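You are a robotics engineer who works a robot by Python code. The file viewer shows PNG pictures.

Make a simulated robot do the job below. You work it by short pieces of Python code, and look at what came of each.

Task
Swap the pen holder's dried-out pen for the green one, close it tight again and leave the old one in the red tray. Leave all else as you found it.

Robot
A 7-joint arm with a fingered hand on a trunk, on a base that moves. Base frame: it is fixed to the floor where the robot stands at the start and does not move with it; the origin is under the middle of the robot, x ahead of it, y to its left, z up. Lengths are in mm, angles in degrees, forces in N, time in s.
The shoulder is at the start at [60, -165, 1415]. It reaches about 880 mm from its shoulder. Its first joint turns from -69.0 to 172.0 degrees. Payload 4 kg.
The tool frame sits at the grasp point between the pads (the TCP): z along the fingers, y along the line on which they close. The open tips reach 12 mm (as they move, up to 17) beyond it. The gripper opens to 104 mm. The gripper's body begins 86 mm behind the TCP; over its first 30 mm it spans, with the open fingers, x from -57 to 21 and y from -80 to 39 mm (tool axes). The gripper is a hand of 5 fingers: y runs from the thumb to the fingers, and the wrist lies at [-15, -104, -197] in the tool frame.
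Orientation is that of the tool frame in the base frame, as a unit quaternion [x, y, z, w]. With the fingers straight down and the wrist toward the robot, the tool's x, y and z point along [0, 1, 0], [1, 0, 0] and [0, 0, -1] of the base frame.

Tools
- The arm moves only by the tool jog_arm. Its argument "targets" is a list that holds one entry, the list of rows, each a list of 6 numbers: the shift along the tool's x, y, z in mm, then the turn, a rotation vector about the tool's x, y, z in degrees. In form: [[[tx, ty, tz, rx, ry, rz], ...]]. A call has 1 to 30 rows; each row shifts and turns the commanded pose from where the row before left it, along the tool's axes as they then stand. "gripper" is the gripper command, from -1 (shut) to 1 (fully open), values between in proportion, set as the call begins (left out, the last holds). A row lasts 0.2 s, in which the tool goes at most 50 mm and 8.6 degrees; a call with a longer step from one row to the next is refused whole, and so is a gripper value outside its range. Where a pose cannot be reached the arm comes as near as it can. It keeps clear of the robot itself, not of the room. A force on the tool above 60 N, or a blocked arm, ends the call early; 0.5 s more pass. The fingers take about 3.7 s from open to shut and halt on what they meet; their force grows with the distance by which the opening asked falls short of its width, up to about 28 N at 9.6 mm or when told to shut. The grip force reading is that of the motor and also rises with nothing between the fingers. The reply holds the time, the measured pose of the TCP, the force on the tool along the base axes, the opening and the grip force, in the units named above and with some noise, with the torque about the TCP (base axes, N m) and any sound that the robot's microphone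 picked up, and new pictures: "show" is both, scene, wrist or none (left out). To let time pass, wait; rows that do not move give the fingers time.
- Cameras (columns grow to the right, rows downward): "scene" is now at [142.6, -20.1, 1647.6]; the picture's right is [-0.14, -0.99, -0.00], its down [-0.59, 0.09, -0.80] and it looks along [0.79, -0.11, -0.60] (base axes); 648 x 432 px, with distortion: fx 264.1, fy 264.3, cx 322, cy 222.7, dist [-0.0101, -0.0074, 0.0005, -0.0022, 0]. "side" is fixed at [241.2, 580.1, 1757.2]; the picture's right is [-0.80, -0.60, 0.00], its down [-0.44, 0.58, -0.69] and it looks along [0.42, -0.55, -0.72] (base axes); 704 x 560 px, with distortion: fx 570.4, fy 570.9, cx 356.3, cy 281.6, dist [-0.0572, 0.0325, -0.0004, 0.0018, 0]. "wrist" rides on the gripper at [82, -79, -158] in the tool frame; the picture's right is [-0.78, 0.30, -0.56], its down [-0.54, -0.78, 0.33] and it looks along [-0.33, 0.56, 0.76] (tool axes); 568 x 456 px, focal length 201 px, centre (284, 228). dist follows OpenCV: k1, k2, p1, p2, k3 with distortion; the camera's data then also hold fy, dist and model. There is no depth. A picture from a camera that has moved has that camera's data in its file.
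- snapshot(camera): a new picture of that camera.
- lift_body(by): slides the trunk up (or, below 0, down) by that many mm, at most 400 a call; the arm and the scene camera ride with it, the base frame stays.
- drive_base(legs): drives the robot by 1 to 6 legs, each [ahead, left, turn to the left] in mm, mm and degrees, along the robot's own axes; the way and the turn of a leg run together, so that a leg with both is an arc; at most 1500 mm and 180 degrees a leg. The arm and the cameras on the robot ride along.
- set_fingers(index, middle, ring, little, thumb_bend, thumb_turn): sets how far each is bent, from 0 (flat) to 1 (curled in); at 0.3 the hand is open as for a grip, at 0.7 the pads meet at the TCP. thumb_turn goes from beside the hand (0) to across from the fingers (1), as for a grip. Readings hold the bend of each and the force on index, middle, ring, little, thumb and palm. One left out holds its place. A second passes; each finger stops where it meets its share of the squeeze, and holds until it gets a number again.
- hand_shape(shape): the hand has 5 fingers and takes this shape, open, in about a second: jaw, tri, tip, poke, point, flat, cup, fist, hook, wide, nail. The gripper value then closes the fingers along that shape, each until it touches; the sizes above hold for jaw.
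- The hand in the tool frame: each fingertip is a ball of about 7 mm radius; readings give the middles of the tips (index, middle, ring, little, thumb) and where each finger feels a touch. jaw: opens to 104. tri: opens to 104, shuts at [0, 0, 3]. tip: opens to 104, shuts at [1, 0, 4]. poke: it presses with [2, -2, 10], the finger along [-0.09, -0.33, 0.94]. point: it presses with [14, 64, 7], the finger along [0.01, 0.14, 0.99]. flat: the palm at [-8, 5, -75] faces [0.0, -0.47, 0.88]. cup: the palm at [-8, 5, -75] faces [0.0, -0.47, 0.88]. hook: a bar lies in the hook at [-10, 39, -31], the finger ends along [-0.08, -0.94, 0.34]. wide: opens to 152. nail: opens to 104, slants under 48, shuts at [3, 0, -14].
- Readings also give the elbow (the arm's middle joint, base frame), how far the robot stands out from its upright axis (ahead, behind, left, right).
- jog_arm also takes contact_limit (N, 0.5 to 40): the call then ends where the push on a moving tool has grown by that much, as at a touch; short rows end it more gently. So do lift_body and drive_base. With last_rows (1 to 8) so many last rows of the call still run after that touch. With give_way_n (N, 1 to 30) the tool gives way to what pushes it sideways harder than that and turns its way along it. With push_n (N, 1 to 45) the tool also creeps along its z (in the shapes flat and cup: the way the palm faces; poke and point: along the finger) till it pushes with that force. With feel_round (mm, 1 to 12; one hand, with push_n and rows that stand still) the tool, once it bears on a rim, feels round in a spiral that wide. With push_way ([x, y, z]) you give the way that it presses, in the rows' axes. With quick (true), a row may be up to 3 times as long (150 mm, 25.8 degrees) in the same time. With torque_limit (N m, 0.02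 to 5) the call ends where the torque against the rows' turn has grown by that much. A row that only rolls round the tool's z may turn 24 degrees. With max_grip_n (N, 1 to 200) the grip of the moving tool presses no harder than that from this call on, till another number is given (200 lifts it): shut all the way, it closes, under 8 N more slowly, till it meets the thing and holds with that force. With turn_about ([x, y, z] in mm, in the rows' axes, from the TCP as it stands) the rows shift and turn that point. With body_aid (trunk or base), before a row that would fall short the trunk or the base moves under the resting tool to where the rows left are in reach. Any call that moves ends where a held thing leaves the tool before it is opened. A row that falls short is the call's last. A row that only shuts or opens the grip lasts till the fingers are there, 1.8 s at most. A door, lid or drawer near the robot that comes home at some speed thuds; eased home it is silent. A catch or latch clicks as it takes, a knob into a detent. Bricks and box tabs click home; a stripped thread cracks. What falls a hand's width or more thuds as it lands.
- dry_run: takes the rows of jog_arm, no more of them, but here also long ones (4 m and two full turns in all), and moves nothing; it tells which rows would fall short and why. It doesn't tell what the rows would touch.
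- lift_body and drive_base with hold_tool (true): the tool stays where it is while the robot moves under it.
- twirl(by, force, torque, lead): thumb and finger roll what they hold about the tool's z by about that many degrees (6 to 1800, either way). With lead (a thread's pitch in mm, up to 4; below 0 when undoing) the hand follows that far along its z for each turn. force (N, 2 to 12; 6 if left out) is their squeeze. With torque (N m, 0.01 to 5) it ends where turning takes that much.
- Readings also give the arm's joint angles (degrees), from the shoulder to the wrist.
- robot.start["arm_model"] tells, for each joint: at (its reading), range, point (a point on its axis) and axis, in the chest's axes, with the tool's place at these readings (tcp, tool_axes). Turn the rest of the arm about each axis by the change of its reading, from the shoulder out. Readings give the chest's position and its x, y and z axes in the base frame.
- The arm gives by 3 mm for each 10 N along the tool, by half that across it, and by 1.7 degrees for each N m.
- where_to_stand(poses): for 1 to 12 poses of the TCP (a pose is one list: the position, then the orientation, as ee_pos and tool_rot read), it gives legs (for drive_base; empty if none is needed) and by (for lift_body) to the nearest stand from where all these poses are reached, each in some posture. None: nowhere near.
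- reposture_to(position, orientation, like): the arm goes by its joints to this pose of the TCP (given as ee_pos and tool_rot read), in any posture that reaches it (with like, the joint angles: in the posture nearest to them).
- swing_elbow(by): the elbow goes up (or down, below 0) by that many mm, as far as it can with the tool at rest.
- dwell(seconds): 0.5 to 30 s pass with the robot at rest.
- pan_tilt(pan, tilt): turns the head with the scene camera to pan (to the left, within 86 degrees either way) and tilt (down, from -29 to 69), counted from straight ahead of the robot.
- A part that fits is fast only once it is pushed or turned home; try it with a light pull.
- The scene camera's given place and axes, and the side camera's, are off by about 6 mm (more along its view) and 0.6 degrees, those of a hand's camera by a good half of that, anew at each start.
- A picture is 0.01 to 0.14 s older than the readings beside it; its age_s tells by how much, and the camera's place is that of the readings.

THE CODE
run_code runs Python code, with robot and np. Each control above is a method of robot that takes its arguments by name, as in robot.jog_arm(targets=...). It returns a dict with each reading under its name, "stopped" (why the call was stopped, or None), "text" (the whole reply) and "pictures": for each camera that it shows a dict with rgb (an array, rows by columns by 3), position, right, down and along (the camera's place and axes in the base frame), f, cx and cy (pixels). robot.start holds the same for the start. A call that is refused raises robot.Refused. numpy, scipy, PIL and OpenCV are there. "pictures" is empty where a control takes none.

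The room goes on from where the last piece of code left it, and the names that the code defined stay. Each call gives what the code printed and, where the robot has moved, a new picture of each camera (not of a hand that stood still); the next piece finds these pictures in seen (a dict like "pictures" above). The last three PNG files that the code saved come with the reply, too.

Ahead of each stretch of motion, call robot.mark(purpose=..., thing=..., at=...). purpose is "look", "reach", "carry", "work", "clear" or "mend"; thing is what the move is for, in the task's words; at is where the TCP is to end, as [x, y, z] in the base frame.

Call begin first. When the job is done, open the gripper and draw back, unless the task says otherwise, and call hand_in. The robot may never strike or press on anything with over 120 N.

Request:
begin()

```text
The code runs in /workdir/runs/start0.
time: 0.0
ee_pos: [443.0, -495.3, 1192.0]
tool_rot: [0.708, 0.707, -0.001, -0.002]
contact_force: [0.6, -0.6, -0.7]
torque: [0.04, -0.06, 0.0]
grip_width: 103.8
grip_force: 0.1
shape: jaw
bend: [0.3, 0.3, 0.3, 0.3, 0.3, 0.97]
finger forces: [0.0, 0.0, 0.0, 0.0, 0.0, 0.0]
fingertips: [[6.2, 57.9, 3.1], [-10.8, 58.8, 3.6], [-27.8, 60.0, 0.3], [-43.6, 57.4, -18.6], [-0.1, -59.0, 2.2]]
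joint angles: [-14.4, 63.0, 35.4, 103.8, 68.7, -76.2, -2.6]
elbow: [38.5, -473.1, 1272.4]
trunk travel left (down, up): [-910.0, 0.0]
robot x, y, heading: [1.3, -1.2, 0.1]
stands out: [518.0, 240.0, 240.0, 561.0]
chest position: [1.8, -6.2, 1414.3]
chest axes: [[1.0, 0.0, -0.0011], [0.0, 1.0, 0.0042], [0.0011, -0.0042, 1.0]]
head pan, tilt: [-8.3, 36.7]
at 0 s; pictures: scene, wrist, side
```

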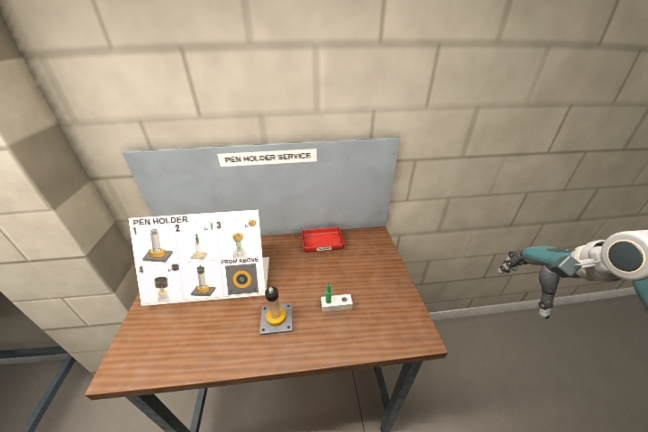

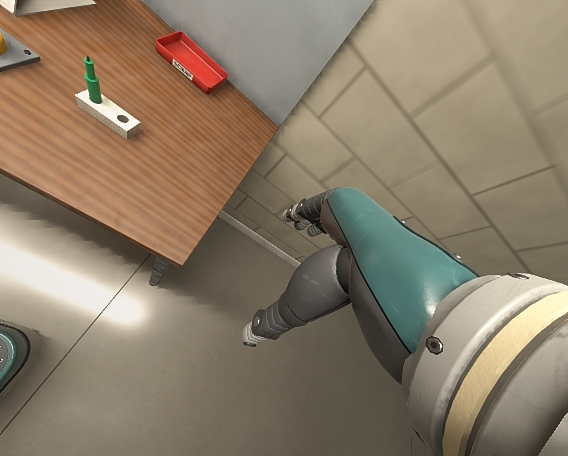

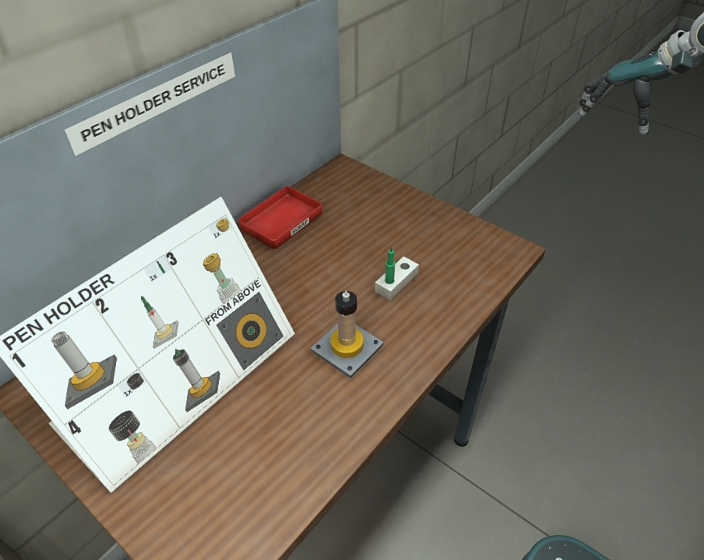

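```python
import numpy as np, cv2
from PIL import Image
print(robot.start.keys())
for k,v in robot.start['pictures'].items():
    print(k,{a:(b if a!='rgb' else b.shape) for a,b in v.items()})
print(robot.start['arm_model'])
def crop(p,box,s,name):
    im=Image.fromarray(p['rgb'] if isinstance(p,dict) else p).crop(box)
    im=im.resize((int(im.width*s),int(im.height*s)),Image.BICUBIC); im.save(name)
P=robot.start['pictures']
crop(P['side'],(0,190,310,500),4,'a.png')
crop(P['side'],(290,230,440,390),7,'b.png')
crop(P['scene'],(120,200,370,350),5,'c.png')
```

```text
dict_keys(['stopped', 'text', 'time', 'ee_pos', 'tool_rot', 'contact_force', 'torque', 'grip_width', 'grip_force', 'shape', 'bend', 'finger forces', 'fingertips', 'joint angles', 'elbow', 'trunk travel left (down, up)', 'robot x, y, heading', 'stands out', 'chest position', 'chest axes', 'head pan, tilt', 'pictures', 'arm_model'])
scene {'position': array([ 142.6,  -20.1, 1647.6]), 'right': array([-0.144 , -0.9896, -0.004 ]), 'down': array([-0.5927,  0.0895, -0.8004]), 'along': array([ 0.7924, -0.1129, -0.5994]), 'f': 264.1, 'cx': 322.0, 'cy': 222.7, 'fy': 264.3, 'dist': array([-0.0101, -0.0074,  0.0005, -0.0022,  0.    ]), 'model': 'radial', 'age_s': 0.04, 'rgb': (432, 648, 3)}
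wrist {'position': array([ 362.4, -414.8, 1348.8]), 'right': array([ 0.2985, -0.7771,  0.5541]), 'down': array([-0.7766, -0.5353, -0.3323]), 'along': array([ 0.5548, -0.3311, -0.7633]), 'f': 200.6, 'cx': 284.0, 'cy': 228.0, 'age_s': 0.036, 'rgb': (456, 568, 3)}
side {'position': array([ 241.2,  580.1, 1757.2]), 'right': array([-0.7964, -0.6047,  0.    ]), 'down': array([-0.4368,  0.5752, -0.6916]), 'along': array([ 0.4183, -0.5508, -0.7223]), 'f': 570.4, 'cx': 356.3, 'cy': 281.6, 'fy': 570.9, 'dist': array([-0.0572,  0.0325, -0.0004,  0.0018,  0.    ]), 'model': 'radial', 'age_s': 0.055, 'rgb': (560, 704, 3)}
{'at': [-14.4, 63.02, 35.39, 103.82, 68.74, -76.2, -2.59], 'range': [[-66.0, 170.0], [-23.0, 147.0], [-147.0, 147.0], [2.0, 144.0], [-164.0, 164.0], [-115.0, 115.0], [-172.0, 172.0]], 'point': [[58.5, -89.0, 0.4], [58.5, -159.0, 0.6], [47.0, -250.1, -43.8], [38.6, -467.9, -141.6], [134.8, -490.6, -108.2], [334.6, -499.5, -22.3], [367.7, -499.8, -66.2]], 'axis': [[0.0, -1.0, 0.0042], [-0.9688, 0.001, 0.2476], [-0.1124, -0.893, -0.4358], [-0.3812, -0.3663, 0.8488], [0.9179, -0.0406, 0.3947], [-0.0356, -0.9992, -0.0201], [0.6028, -0.0054, -0.7979]], 'slides': [False, False, False, False, False, False, False], 'tcp': [439.2, -485.8, -219.5], 'tool_axes': [[-0.0005, 1.0, -0.0072], [1.0, 0.0005, 0.0012], [0.0012, -0.0072, -1.0]]}
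at 0 s; pictures: a.png, b.png, c.png
```

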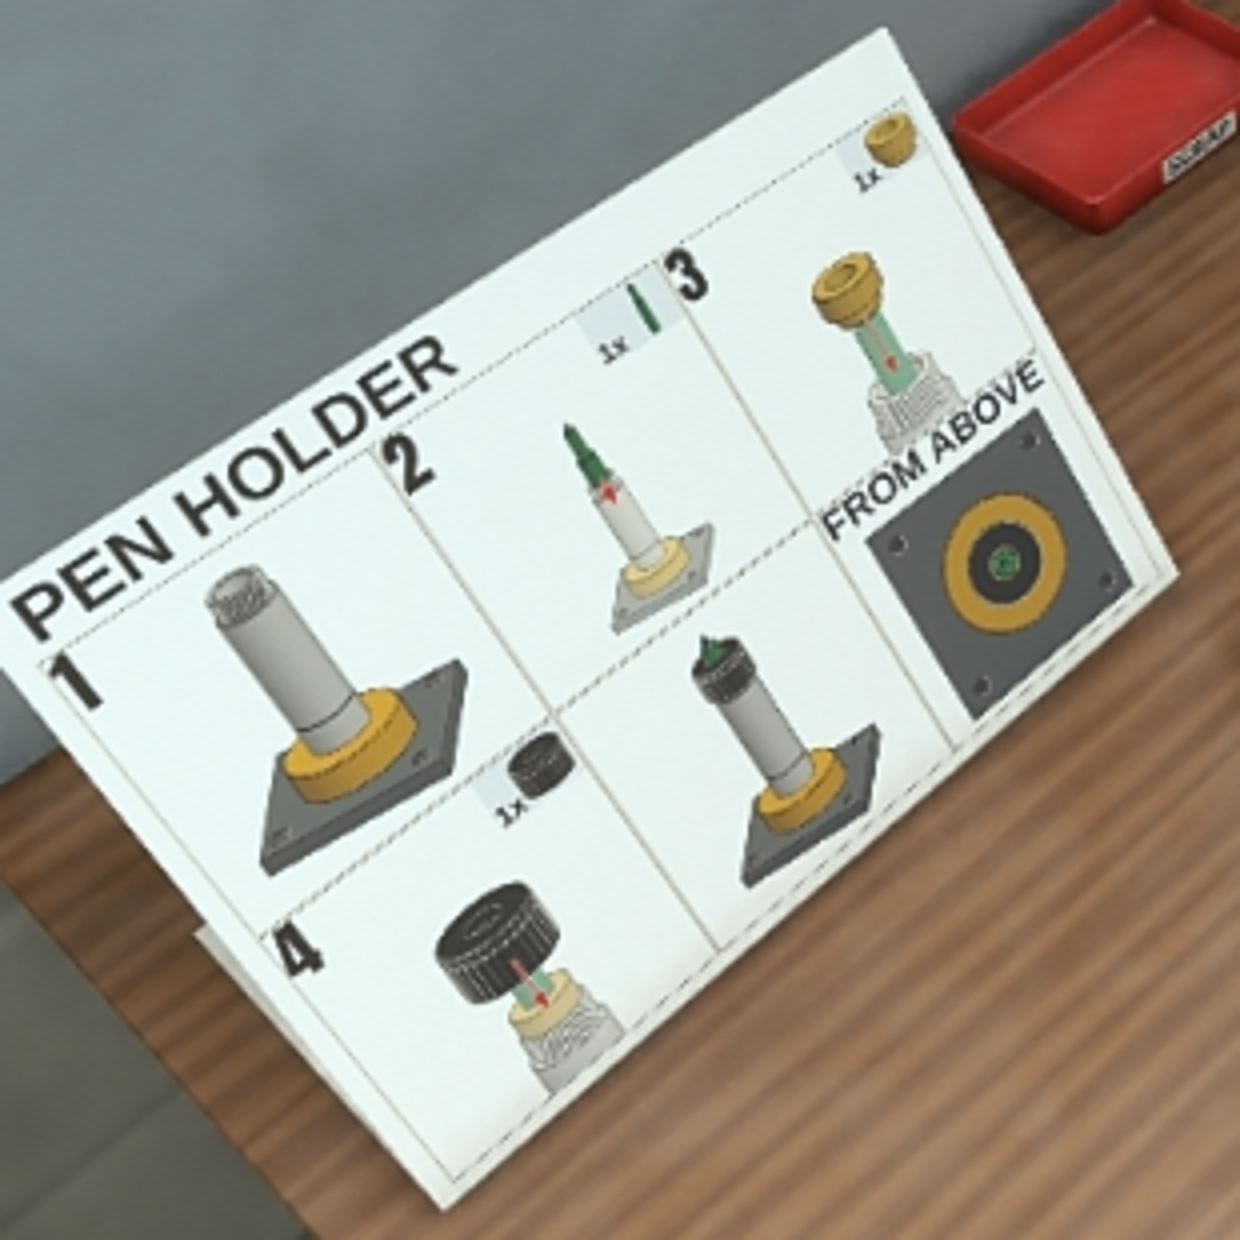

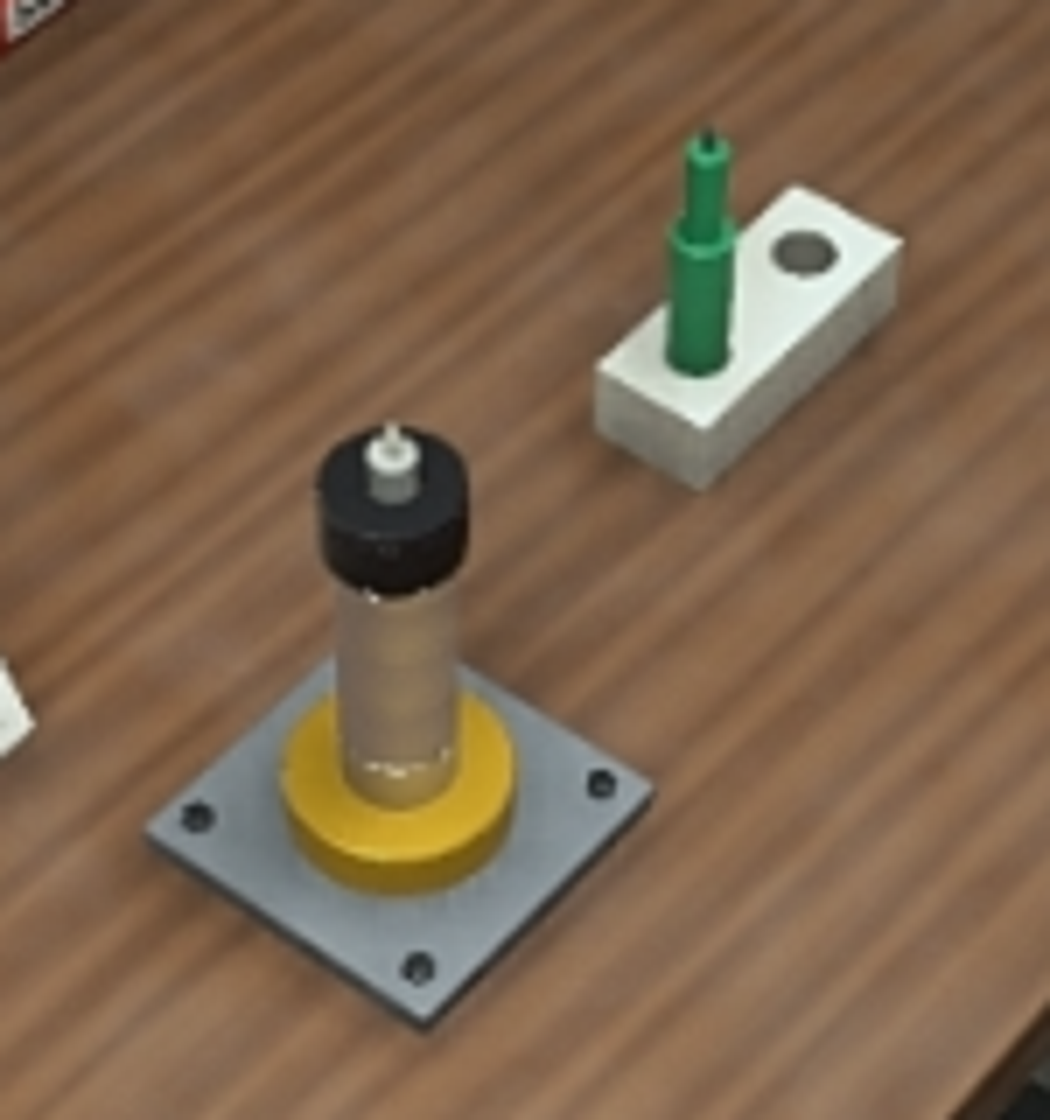

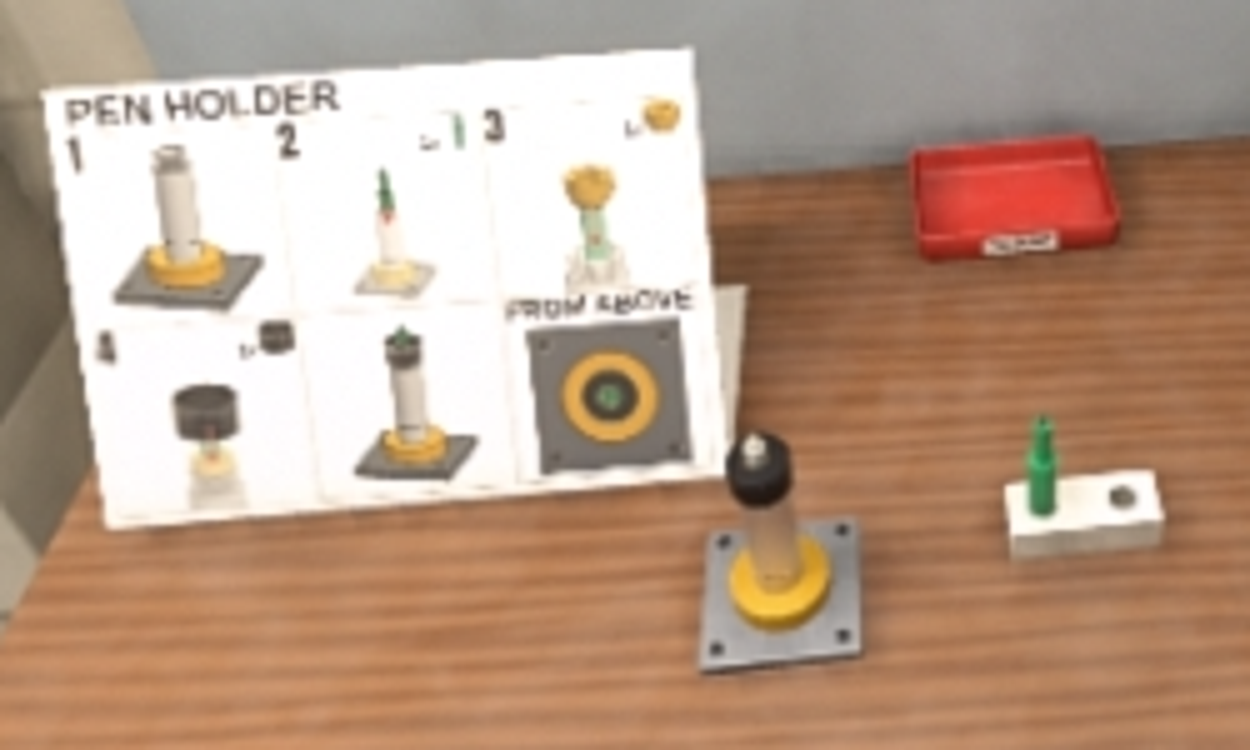

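```python
def snap(cam,n=1):
    acc=None
    for i in range(n):
        r=robot.snapshot(camera=cam); p=r['pictures'][cam]
        acc=p['rgb'].astype(np.float32) if acc is None else acc+p['rgb']
    q=dict(p); q['rgb']=np.clip(acc/n+.5,0,255).astype(np.uint8); q['f32']=acc/n
    return q
S0=snap('side',8); C0=snap('scene',8); W0=snap('wrist',8)
src=np.float32([[-8,340],[221,197],[294.5,333.5],[111,492]])
dst=np.float32([[0,0],[1500,0],[1500,1060],[0,1060]])
H=cv2.getPerspectiveTransform(src,dst)
Image.fromarray(cv2.warpPerspective(S0['rgb'],H,(1500,1060),flags=cv2.INTER_LANCZOS4)).save('a.png')
crop(W0,(0,0,250,160),5,'b.png')
crop(S0,(305,280,390,380),12,'c.png')
print(C0['position'],W0['position'])
```

```text
[ 142.6  -20.1 1647.6] [ 362.4 -414.8 1348.8]
at 0 s; pictures: a.png, b.png, c.png
```

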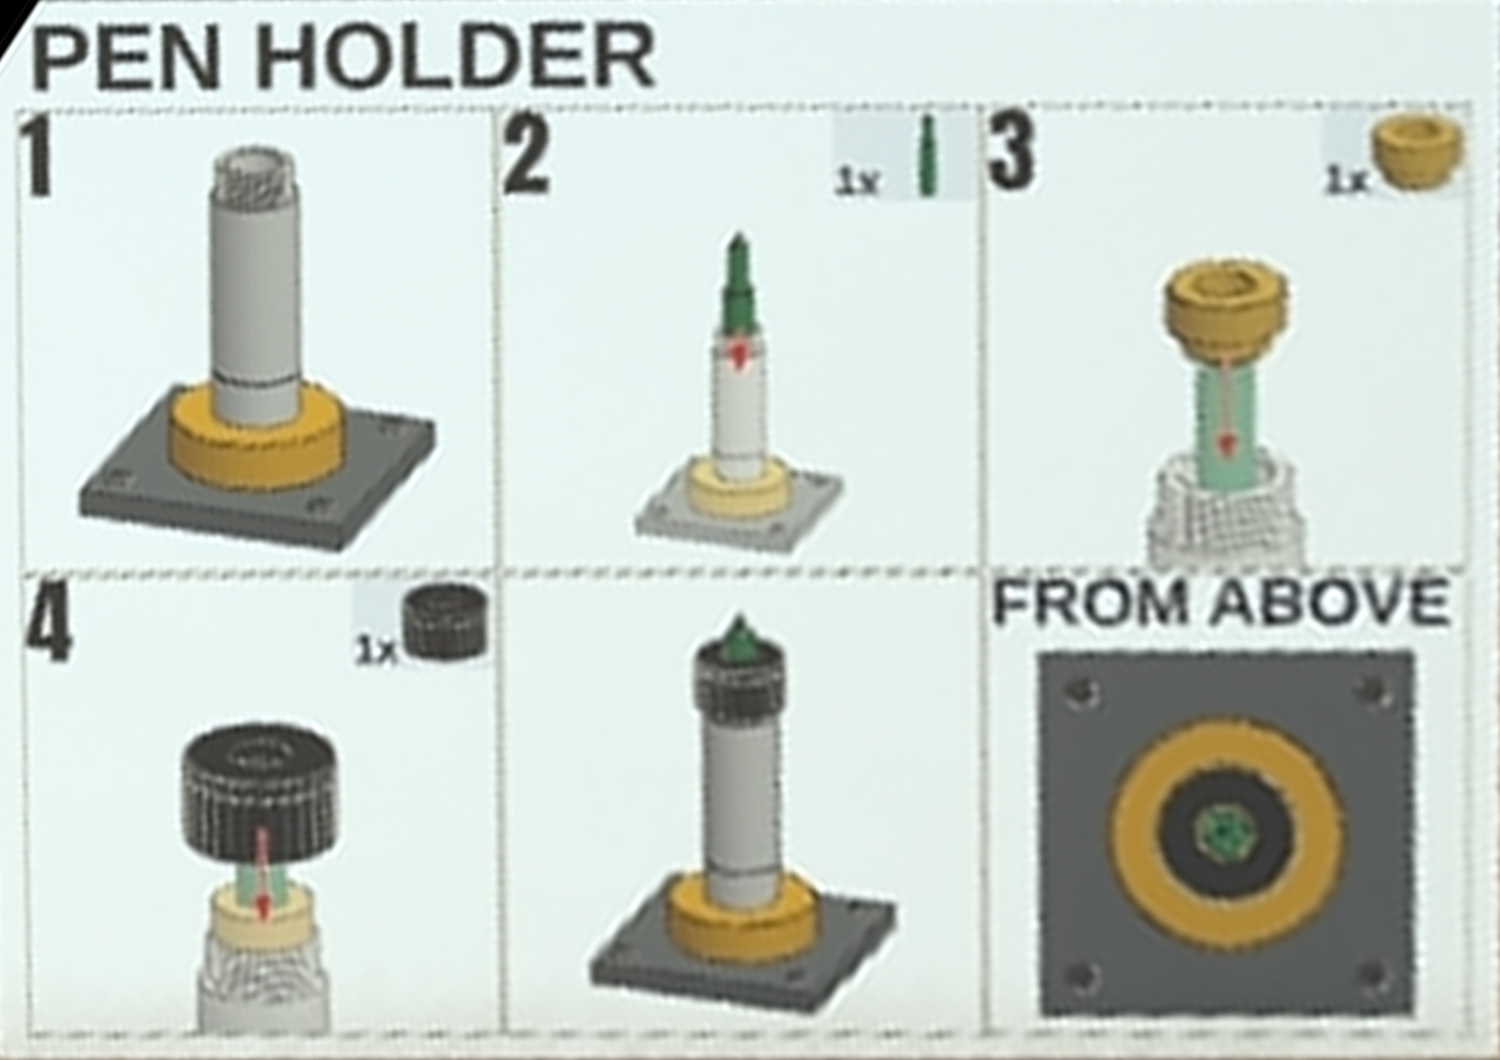

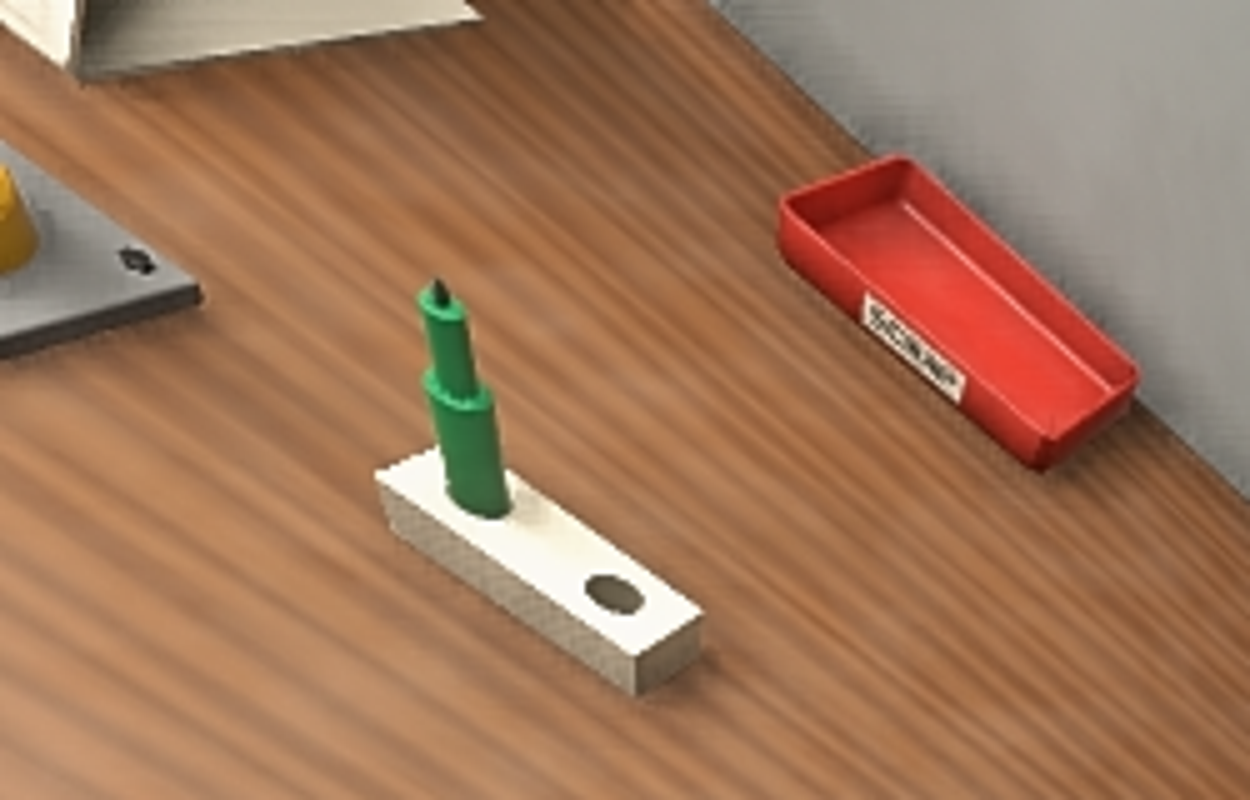

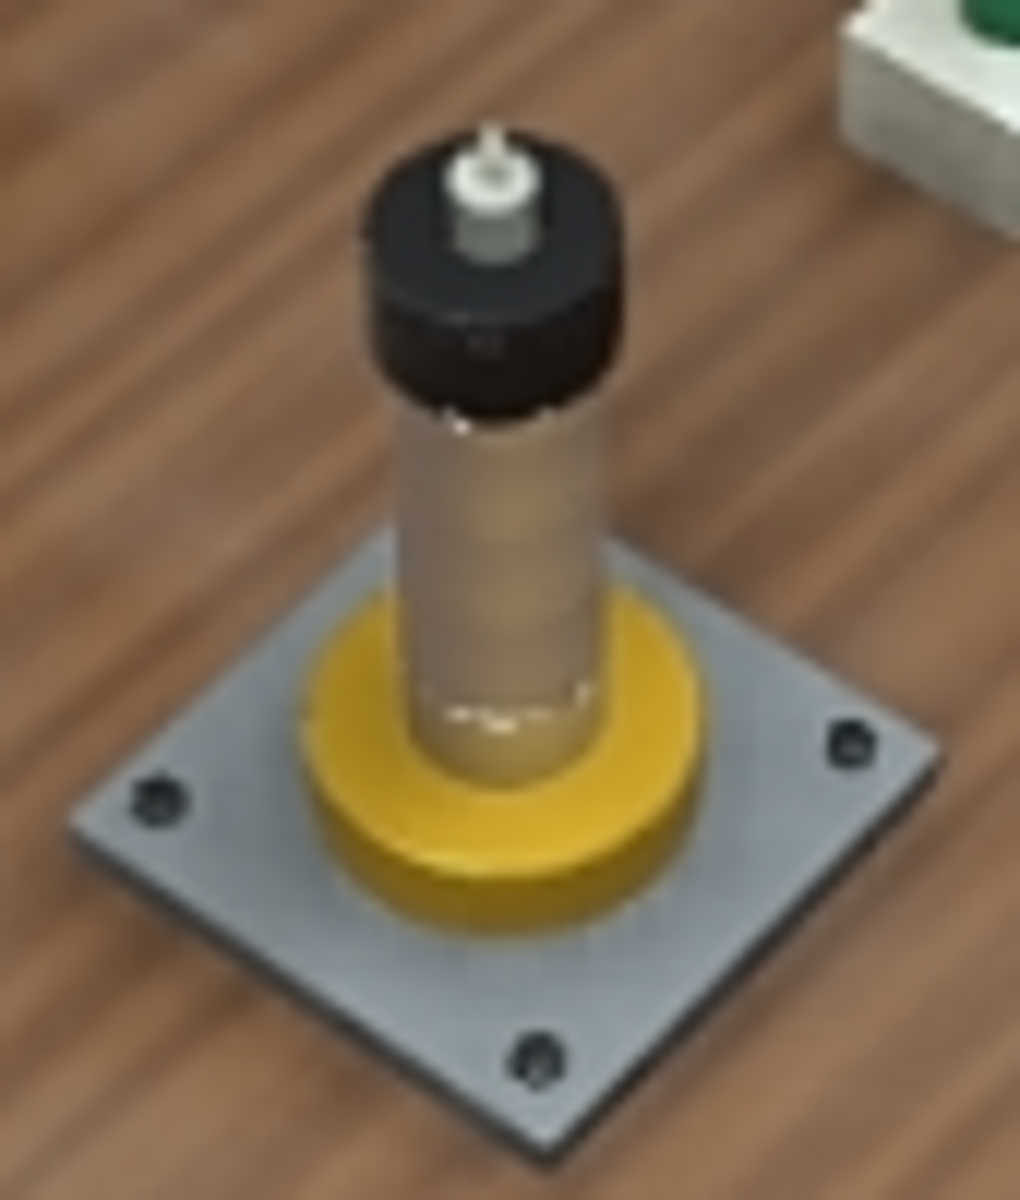

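```python
from scipy.spatial.transform import Rotation as Rot
from scipy.optimize import least_squares
np.set_printoptions(precision=2,suppress=True,linewidth=160)
def Kd(p):
    K=np.array([[p['f'],0,p['cx']],[0,p.get('fy',p['f']),p['cy']],[0,0,1.]]); d=np.array(p.get('dist',np.zeros(5)),float); return K,d
def Rc(p):
    R=np.array([p['right'],p['down'],p['along']],float).T
    u,s,vt=np.linalg.svd(R); return u@vt
def ray(p,uv):
    K,d=Kd(p); x=cv2.undistortPoints(np.array([[uv]],float),K,d)[0,0]
    v=Rc(p)@np.array([x[0],x[1],1]); return np.array(p['position'],float),v/np.linalg.norm(v)
def proj(p,X):
    X=np.atleast_2d(np.array(X,float)); K,d=Kd(p); Y=(X-p['position'])@Rc(p)
    x=Y[:,0]/Y[:,2]; y=Y[:,1]/Y[:,2]; r2=x*x+y*y
    k=1+d[0]*r2+d[1]*r2**2+d[4]*r2**3
    xd=x*k+2*d[2]*x*y+d[3]*(r2+2*x*x); yd=y*k+d[2]*(r2+2*y*y)+2*d[3]*x*y
    return np.c_[K[0,0]*xd+K[0,2],K[1,1]*yd+K[1,2]]
def tri(obs):
    A=np.zeros((3,3));b=np.zeros(3)
    for p,uv in obs:
        o,v=ray(p,uv); M=np.eye(3)-np.outer(v,v); A+=M;b+=M@o
    X=np.linalg.solve(A,b)
    return X,[np.round(proj(p,X)[0]-uv,1) for p,uv in obs]
def onz(p,uv,z):
    o,v=ray(p,uv); return o+v*(z-o[2])/v[2]
def gcrop(p,box,s,name,step=10,pts=None):
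    im=np.array(Image.fromarray(p['rgb']).crop(box).resize((int((box[2]-box[0])*s),int((box[3]-box[1])*s)),Image.BICUBIC))
    for x in range((box[0]//step+1)*step,box[2],step):
        X=int((x-box[0])*s); cv2.line(im,(X,0),(X,8),(255,255,0),1); cv2.putText(im,str(x),(X-12,20),0,0.4,(255,255,0),1)
    for y in range((box[1]//step+1)*step,box[3],step):
        Y=int((y-box[1])*s); cv2.line(im,(0,Y),(8,Y),(255,255,0),1); cv2.putText(im,str(y),(10,Y+4),0,0.4,(255,255,0),1)
    if pts is not None:
        for u,v in pts: cv2.circle(im,(int(round((u-box[0])*s)),int(round((v-box[1])*s))),1,(255,0,255),-1)
    Image.fromarray(im).save(name)
s1=lambda X,Y:(290+X/7,230+Y/7)
s2=lambda X,Y:(305+X/12,280+Y/12)
c1=lambda X,Y:(120+X/5,200+Y/5)
w1=lambda X,Y:(X/5,Y/5)
pts={
'oldtip':[(S0,s2(490,122)),(C0,c1(752,432))],
'greentip':[(S0,s1(709,127)),(C0,c1(1043,412)),(W0,w1(437,278))],
'hole2':[(S0,s1(804,253)),(C0,c1(1123,496)),(W0,w1(614,594))],
'boltNR':[(S0,s2(850,744)),(C0,c1(843,636)),(W0,w1(137,260))],
'boltNL':[(S0,s2(537,1059)),(C0,c1(716,649))],
'boltFL':[(S0,s2(159,801)),(C0,c1(724,541))],
'blkNRtop':[(S0,s1(903,240)),(C0,c1(1164,517)),(W0,w1(637,655))],
'blkNLtop':[(S0,s1(702,427)),(C0,c1(1009,533)),(W0,w1(376,475))],
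'blkFRtop':[(S0,s1(797,185)),(C0,c1(1154,470)),(W0,w1(703,612))],
'blkNLbot':[(S0,s1(699,491)),(C0,c1(1012,558)),(W0,w1(392,530))],
'tabNR':[(S0,(545,251)),(C0,(447,353)),(W0,(181,265))],
'tabFR':[(S0,(341,154)),(C0,(386,226)),(W0,(279,126))],
}
for k,o in pts.items(): print(k,*tri(o))
gcrop(S0,(225,175,335,260),10,'a.png'); gcrop(C0,(290,215,360,265),14,'b.png')
```

```text
oldtip [ 661.03   58.44 1039.31] [array([-0.5, -1. ]), array([-0.1,  0.7])]
greentip [ 680.75 -113.22 1001.4 ] [array([ 0.5, -1.5]), array([-1.1,  1.2]), array([1.9, 0.4])]
hole2 [ 678.35 -167.58  910.75] [array([ 0.6, -1.4]), array([-1.2,  1. ]), array([1.5, 0.3])]
boltNR [643.08  14.3  888.61] [array([-8.1, -9. ]), array([ 1.2, -6.7]), array([-20.8,  14. ])]
boltNL [623.09  98.58 885.55] [array([-0.4, -0.7]), array([-0.1,  0.5])]
boltFL [701.44  95.75 886.13] [array([-0.5, -0.8]), array([-0.1,  0.6])]
blkNRtop [ 658.19 -190.81  910.69] [array([ 0.5, -1.6]), array([-1.3,  1. ]), array([1.3, 0.6])]
blkNLtop [661.88 -89.5  909.82] [array([ 0.5, -0.9]), array([-0.8,  0.9]), array([1.5, 0. ])]
blkFRtop [ 697.02 -192.16  910.41] [array([ 0.8, -1.6]), array([-1.5,  0.8]), array([1.4, 0.8])]
blkNLbot [661.63 -90.24 882.63] [array([ 0.6, -1.3]), array([-1.2,  0.9]), array([1.7, 0.4])]
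tabNR [ 471.1  -430.56  878.  ] [array([ 0.1, -1.9]), array([-1.8,  1.1]), array([0.9, 1. ])]
tabFR [1072.06 -448.24  887.68] [array([ 0.7, -2.8]), array([-1.8,  0.8]), array([0.3, 1.3])]
at 0 s; pictures: a.png, b.png
```

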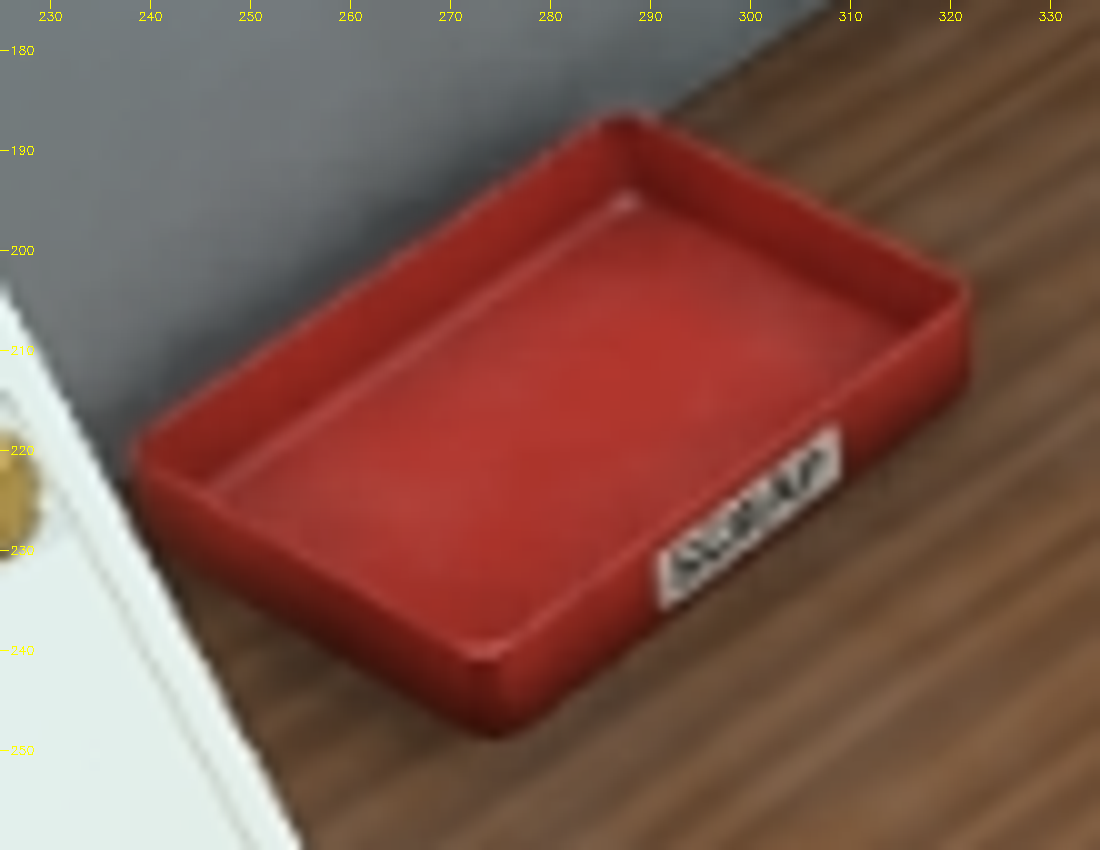

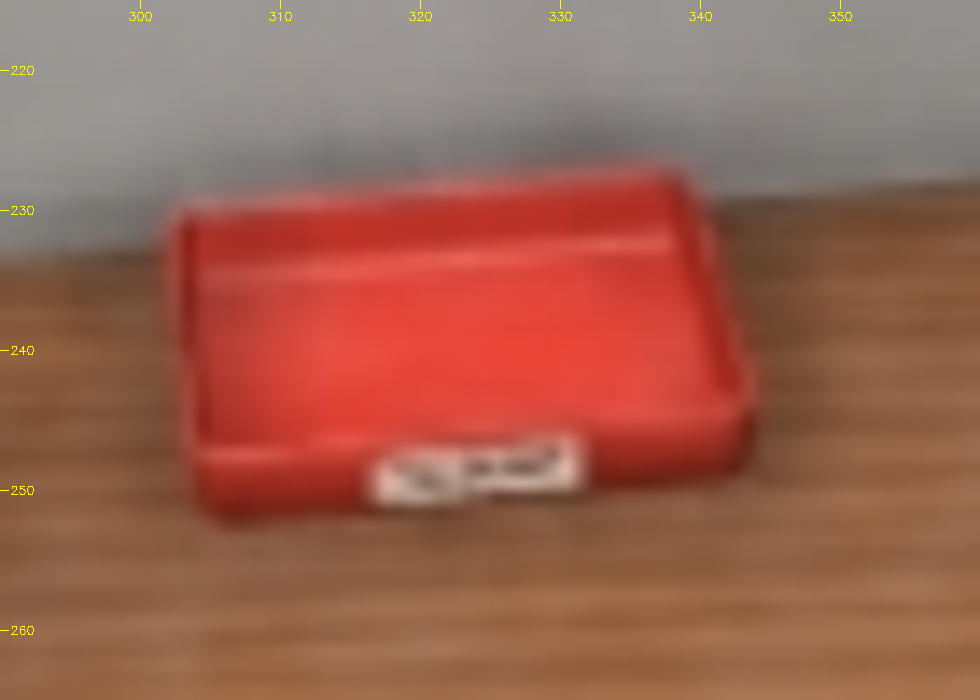

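```python
pts['boltNR']=[(S0,s2(850,744)),(C0,c1(843,636))]
pts['boltFR']=[(C0,c1(841,529)),(W0,w1(137,260))]
pts['trayNL']=[(S0,(273.5,240.8)),(C0,(303.8,247.7)),(W0,w1(780,198))]
pts['trayNR']=[(S0,(322.3,204)),(C0,(344,244)),(W0,w1(1047,440))]
pts['trayFR']=[(S0,(287.5,186)),(C0,(338.7,227)),(W0,w1(1140,375))]
pts['trayFL']=[(S0,(238,220.5)),(C0,(302.3,230)),(W0,w1(903,154))]
pts['cardTR']=[(S0,(221,197)),(C0,c1(693,48))]
pts['cardBR']=[(S0,(294.5,333.5)),(C0,c1(727,476)),(W0,w1(68,72))]
for k in ['boltNR','boltFR','trayNL','trayNR','trayFR','trayFL','cardTR','cardBR']: print(k,*tri(pts[k]))
def onaxis(p,uv,xy):
    o,v=ray(p,uv); t=((np.array(xy)-o[:2])@v[:2])/(v[:2]@v[:2]); X=o+t*v
    return round(X[2],1), round(np.linalg.norm(X[:2]-xy),1)
h=onz(S0,s2(490,122),1039.3)[:2]; print(h)
for n,uv in dict(tip=(490,122),neck_top=(493,180),neckL=(447,181),neckR=(540,179),captop=(495,226),capL=(366,232),capR=(626,228),tubeL=(397,470),tubeR=(604,470),yel=(505,720),yelL=(302,725),yelR=(706,715)).items(): print(n,onaxis(S0,s2(*uv),h))
o=S0['position'][:2]; e=(o-h)/np.linalg.norm(o-h)
print('cap front top/bottom',onaxis(S0,s2(495,322),h+e*18),onaxis(S0,s2(497,424),h+e*18))
print('tube line',onaxis(S0,s2(500,722),h+e*15),onaxis(S0,s2(503,789),h+e*15))
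g=onz(S0,s1(709,127),1001.4)[:2]; print(g)
for n,uv in dict(neck_top=(708,150),nL=(685,190),nR=(729,192),sh=(703,235),bL=(668,290),bR=(734,294),base=(698,352)).items(): print(n,onaxis(S0,s1(*uv),g))
q=[0.7071,0.7071,0,0]
print(robot.where_to_stand(poses=[[661,58,1010]+q,[661,58,1180]+q,[681,-113,980]+q,[1000,-160,990]+q,[600,-60,890]+q]))
```

```text
boltNR [620.53  19.67 885.34] [array([-0.4, -0.6]), array([-0.1,  0.5])]
boltFR [689.07  16.46 900.3 ] [array([0. , 0.5]), array([ 0.5, -0.7])]
trayNL [952.98 -55.92 913.17] [array([ 0.3, -1.3]), array([-0.9,  0.4]), array([0.5, 0.9])]
trayNR [ 948.41 -221.56  912.81] [array([ 0.9, -1.1]), array([-1.3,  0.9]), array([1.4, 0.3])]
trayFR [1062.96 -223.6   913.3 ] [array([ 0.2, -1.3]), array([-0.8,  1. ]), array([0.9, 0. ])]
trayFL [1065.99  -58.08  913.69] [array([ 0.4, -1.6]), array([-1.1,  1. ]), array([1.1, 0.4])]
cardTR [ 913.86   88.75 1141.59] [array([-0.5, -1.3]), array([-0.1,  0.7])]
cardBR [756.13  98.12 886.24] [array([ 1. , -0.4]), array([-1. ,  0.4]), array([2. , 0.5])]
[658.94  59.72]
tip (np.float64(1039.3), np.float64(0.0))
neck_top (np.float64(1027.0), np.float64(0.3))
neckL (np.float64(1027.0), np.float64(6.4))
neckR (np.float64(1027.1), np.float64(7.1))
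captop (np.float64(1017.1), np.float64(0.4))
capL (np.float64(1016.9), np.float64(18.4))
capR (np.float64(1016.7), np.float64(19.5))
tubeL (np.float64(962.9), np.float64(15.1))
tubeR (np.float64(961.9), np.float64(16.2))
yel (np.float64(900.7), np.float64(0.5))
yelL (np.float64(902.4), np.float64(31.5))
yelR (np.float64(902.9), np.float64(32.2))
cap front top/bottom (np.float64(1016.5), np.float64(0.2)) (np.float64(993.9), np.float64(0.2))
tube line (np.float64(919.5), np.float64(0.3)) (np.float64(902.5), np.float64(0.0))
[ 679.13 -109.04]
neck_top (np.float64(992.7), np.float64(0.1))
nL (np.float64(976.8), np.float64(5.7))
nR (np.float64(977.0), np.float64(6.7))
sh (np.float64(959.5), np.float64(0.1))
bL (np.float64(936.5), np.float64(9.0))
bR (np.float64(936.5), np.float64(10.1))
base (np.float64(911.4), np.float64(0.7))
{'stopped': None, 'text': 'legs: [[375.0, 0.0, 0.0]]\nby: 0.0', 'legs': [[375.0, 0.0, 0.0]], 'by': 0.0, 'pictures': {}}
at 0 s; pictures: scene, wrist, side
```

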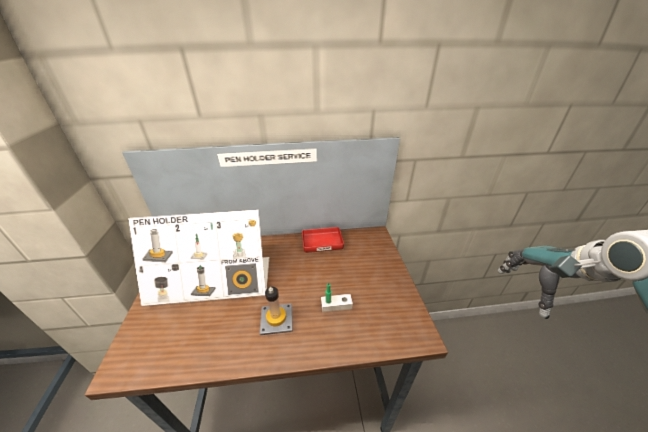

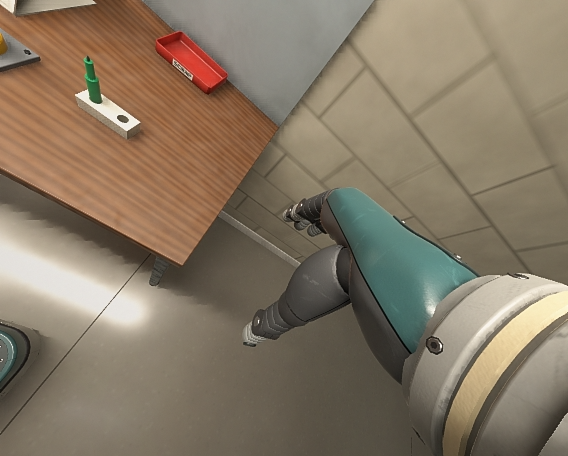

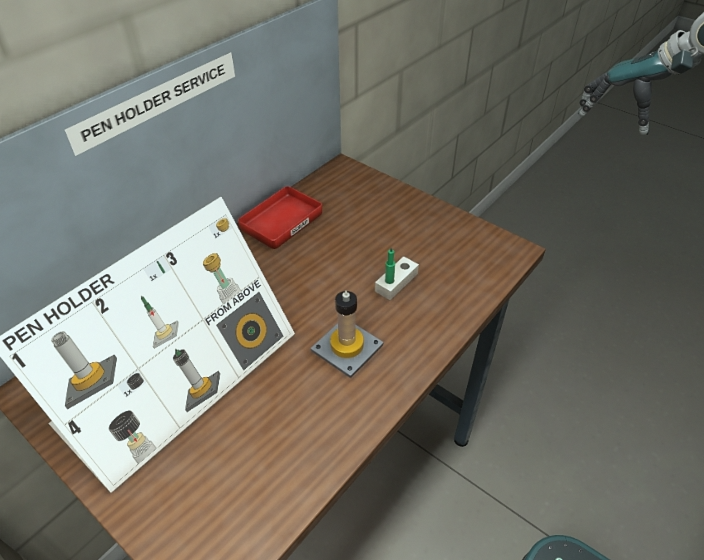

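```python
AM=robot.start['arm_model']
a0=np.array(AM['at']); rng=np.array(AM['range']); PT=np.array(AM['point']); AX=np.array(AM['axis']); AX/=np.linalg.norm(AX,axis=1)[:,None]
T0=np.array(AM['tcp']); R0=np.array(AM['tool_axes']).T
def fk(q):
    R=np.eye(3); t=np.zeros(3); el=None
    for i in range(7):
        if i==3: el=R@PT[3]+t
        Ri=Rot.from_rotvec(AX[i]*np.radians(q[i]-a0[i])).as_matrix()
        t=t+R@(PT[i]-Ri@PT[i]); R=R@Ri
    return R@T0+t,R@R0,el
RD=np.array([[0,1,0],[1,0,0],[0,0,-1.]]).T
def ori(yaw=0,tilty=0,tiltx=0):
    return Rot.from_euler('z',yaw,degrees=True).as_matrix()@RD@Rot.from_euler('y',tilty,degrees=True).as_matrix()@Rot.from_euler('x',tiltx,degrees=True).as_matrix()
def ik(p,R,chest,q0):
    def f(q):
        t,Rr,el=fk(q)
        return np.r_[t+chest-p,200*Rot.from_matrix(Rr@R.T).as_rotvec(),0.01*(q-q0)]
    s=least_squares(f,np.clip(q0,rng[:,0]+1,rng[:,1]-1),bounds=(rng[:,0],rng[:,1]))
    return s.x,np.linalg.norm(s.fun[:6]),fk(s.x)[2]+chest
quat=lambda R:list(Rot.from_matrix(R).as_quat())
for ch in ([220,80,1414],[220,80,1314],[220,120,1264]):
    ch=np.array(ch,float); print(ch)
    q=a0
    for n,p,R in [('h0',[660,58,1008],ori(0)),('h-40',[660,58,1008],ori(-40)),('h-80',[660,58,1008],ori(-80)),('h30',[660,58,1008],ori(30)),('h80',[660,58,1008],ori(80)),('h130',[660,58,1008],ori(130)),('hup',[660,58,1140],ori(30)),('g',[680,-112,980],ori(30)),('tab',[570,-30,890],ori(30)),('tray',[985,-180,915],ori(-30,45))]:
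        q,e,el=ik(np.array(p,float),R,ch,a0); print('  ',n,np.round(q),round(e,1),np.round(el))
print(robot.where_to_stand(poses=[[661,58,1010]+quat(ori(30)),[661,58,1150]+quat(ori(30)),[681,-113,980]+quat(ori(30)),[985,-180,915]+quat(ori(-30,45)),[580,-40,890]+quat(ori(30))])['text'])
```

```text
[ 220.   80. 1414.]
   h0 [  1.   7. -28. 119. -11. -85.  28.] 0.0 [ 305. -110. 1076.]
   h-40 [   7.   -1.  -36.  111.  -33. -104.   64.] 0.0 [ 336.  -65. 1079.]
   h-80 [   9.  -19.  -24.   96.  -54. -115.   86.] 0.0 [ 348.   37. 1102.]
   h30 [  5.  16. -25. 119.  16. -78.   3.] 0.0 [ 323. -164. 1088.]
   h80 [ 17.  22. -26. 105.  56. -83. -45.] 0.0 [ 389. -201. 1116.]
   h130 [  31.   16.  -31.   86.   67. -108.  -89.] 0.0 [ 462. -161. 1140.]
   hup [  22.   18.  -27.  130.   26. -100.   14.] 0.0 [ 416. -179. 1119.]
   g [ -1.  33.  -8. 111.  42. -65. -13.] 0.0 [ 292. -265. 1129.]
   tab [-21.  22. -13. 115.  22. -53. -12.] 0.0 [ 185. -201. 1111.]
   tray [ 52.  13.  22.   7.  60. -25. -30.] 15.6 [ 550. -165. 1228.]
[ 220.   80. 1314.]
   h0 [  15.    9.  -32.  129.   -4. -105.   32.] 0.0 [ 382. -124.  993.]
   h-40 [  71.   25.  -91.  120.   42. -115.  128.] 0.0 [ 577. -207. 1212.]
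   h-80 [  83.   16. -102.  105.   74. -115.  169.] 0.0 [ 608. -155. 1272.]
   h30 [ 17.  18. -27. 128.  23. -95.  11.] 0.0 [ 390. -177. 1008.]
   h80 [ 26.  24. -25. 114.  62. -94. -34.] 0.0 [ 434. -208. 1040.]
   h130 [  38.   17.  -30.   95.   77. -115.  -76.] 0.0 [ 495. -170. 1068.]
   hup [  40.   18.  -26.  132.   38. -115.   23.] 0.0 [ 501. -175. 1075.]
   g [  6.  40.  -6. 121.  48. -78.  -3.] 0.0 [ 325. -296. 1056.]
   tab [-17.  28. -13. 131.  24. -68.  -2.] 0.0 [ 207. -238. 1022.]
   tray [ 42.  14.  10.  42.  42. -41.  10.] 0.0 [ 516. -164. 1085.]
[ 220.  120. 1264.]
   h0 [  22.   15.  -27.  134.    7. -113.   34.] 0.0 [ 420. -122.  966.]
   h-40 [  78.   33.  -90.  126.   50. -115.  126.] 0.0 [ 569. -207. 1205.]
   h-80 [  91.   23. -102.  112.   79. -115.  168.] 0.0 [ 599. -155. 1269.]
   h30 [  23.   25.  -22.  132.   35. -100.   14.] 0.0 [ 416. -176.  985.]
   h80 [ 30.  28. -20. 116.  70. -99. -31.] 0.0 [ 447. -195. 1013.]
   h130 [  44.   25.  -32.   98.   89. -115.  -72.] 0.0 [ 508. -176. 1054.]
   hup [  49.   27.  -23.  131.   54. -115.   29.] 0.0 [ 522. -187. 1077.]
   g [  8.  48.  -1. 121.  58. -80.  -3.] 0.0 [ 330. -291. 1042.]
   tab [-17.  37.  -5. 137.  35. -72.   1.] 0.0 [ 217. -245. 1000.]
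   tray [ 44.  18.   9.  46.  43. -48.  13.] 0.0 [ 518. -150. 1049.]
legs: [[300.0, -75.0, 0.0]]
by: -100.0
at 0 s; pictures: scene, wrist, side
```

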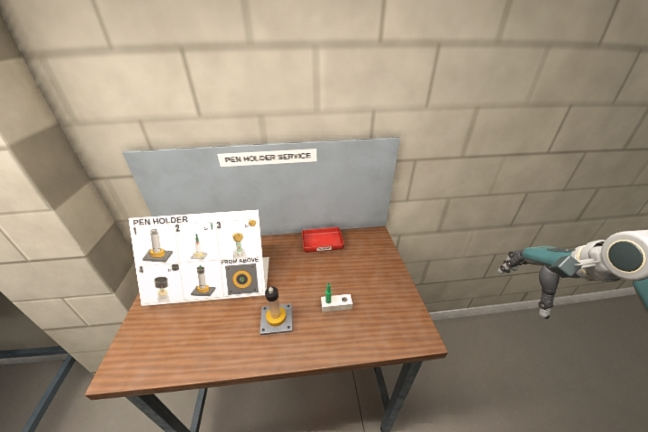

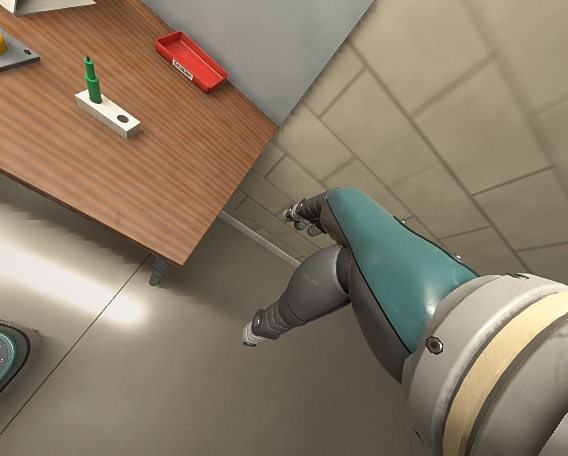

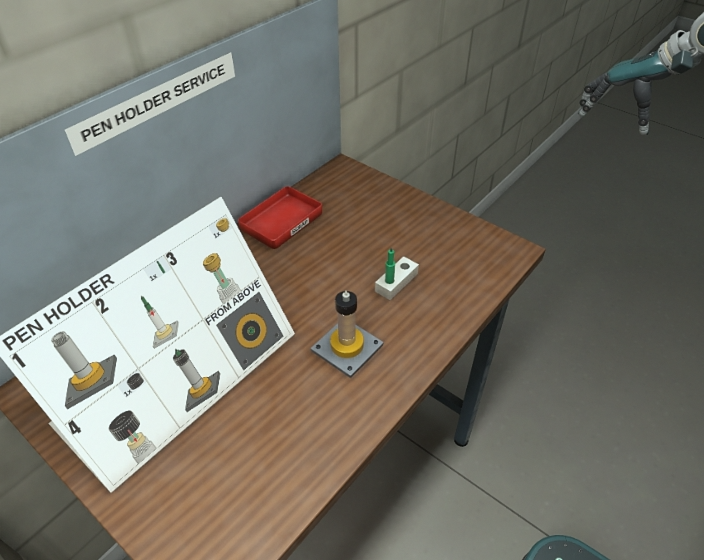

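```python
def show(r,keys=('time','ee_pos','contact_force','torque','grip_width','grip_force','finger forces','fingertips','joint angles')):
    global last
    last=r
    print('stopped:',r['stopped'])
    for k in keys: print(' ',k,r.get(k))
robot.mark(purpose='reach',thing='pen holder',at=[663,-465,1132])
r=robot.drive_base(legs=[[220,30,0]]); print(r['text'])
W1=snap('wrist',4); C1=snap('scene',4); S1=snap('side',4); r1=r
r=robot.lift_body(by=-60); print(r['text']); last=r
W2=snap('wrist',4); C2=snap('scene',4); S2=snap('side',4); r2=r
```

```text
time: 2.5
ee_pos: [659.2, -467.0, 1191.2]
tool_rot: [0.708, 0.707, -0.001, -0.002]
contact_force: [0.1, -0.4, 0.2]
torque: [0.0, 0.03, 0.0]
grip_width: 103.8
grip_force: 0.0
shape: jaw
bend: [0.3, 0.3, 0.3, 0.3, 0.3, 0.97]
finger forces: [0.0, 0.0, 0.0, 0.1, 0.0, 0.0]
fingertips: [[6.2, 57.9, 3.1], [-10.8, 58.8, 3.6], [-27.8, 60.0, 0.3], [-43.6, 57.4, -18.6], [-0.1, -59.0, 2.2]]
joint angles: [-14.3, 63.1, 35.3, 103.7, 68.8, -76.2, -2.6]
elbow: [257.0, -444.2, 1272.1]
trunk travel left (down, up): [-910.0, 0.0]
robot x, y, heading: [216.0, 27.3, 0.0]
stands out: [518.0, 240.0, 240.0, 562.0]
chest position: [220.0, 22.7, 1414.3]
chest axes: [[1.0, 0.0, -0.0012], [0.0, 1.0, 0.0042], [0.0012, -0.0042, 1.0]]
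head pan, tilt: [-8.3, 36.7]
time: 3.8
ee_pos: [660.0, -466.5, 1132.2]
tool_rot: [0.708, 0.707, 0.0, -0.002]
contact_force: [-0.5, 0.2, 0.6]
torque: [-0.01, -0.03, 0.01]
grip_width: 103.8
grip_force: 0.1
shape: jaw
bend: [0.3, 0.3, 0.3, 0.3, 0.3, 0.97]
finger forces: [0.0, 0.0, 0.0, 0.0, 0.0, 0.0]
fingertips: [[6.2, 57.9, 3.1], [-10.8, 58.8, 3.6], [-27.8, 60.0, 0.3], [-43.6, 57.4, -18.6], [-0.1, -59.0, 2.2]]
joint angles: [-14.2, 63.1, 35.4, 103.8, 68.8, -76.4, -2.5]
elbow: [257.2, -441.5, 1212.8]
trunk travel left (down, up): [-850.0, 60.0]
robot x, y, heading: [216.1, 27.3, 0.0]
stands out: [518.0, 240.0, 240.0, 561.0]
chest position: [218.1, 24.2, 1353.6]
chest axes: [[1.0, -0.0001, -0.001], [0.0001, 1.0, 0.0042], [0.001, -0.0042, 1.0]]
head pan, tilt: [-8.3, 36.7]
at 4 s; pictures: scene, wrist, side
```

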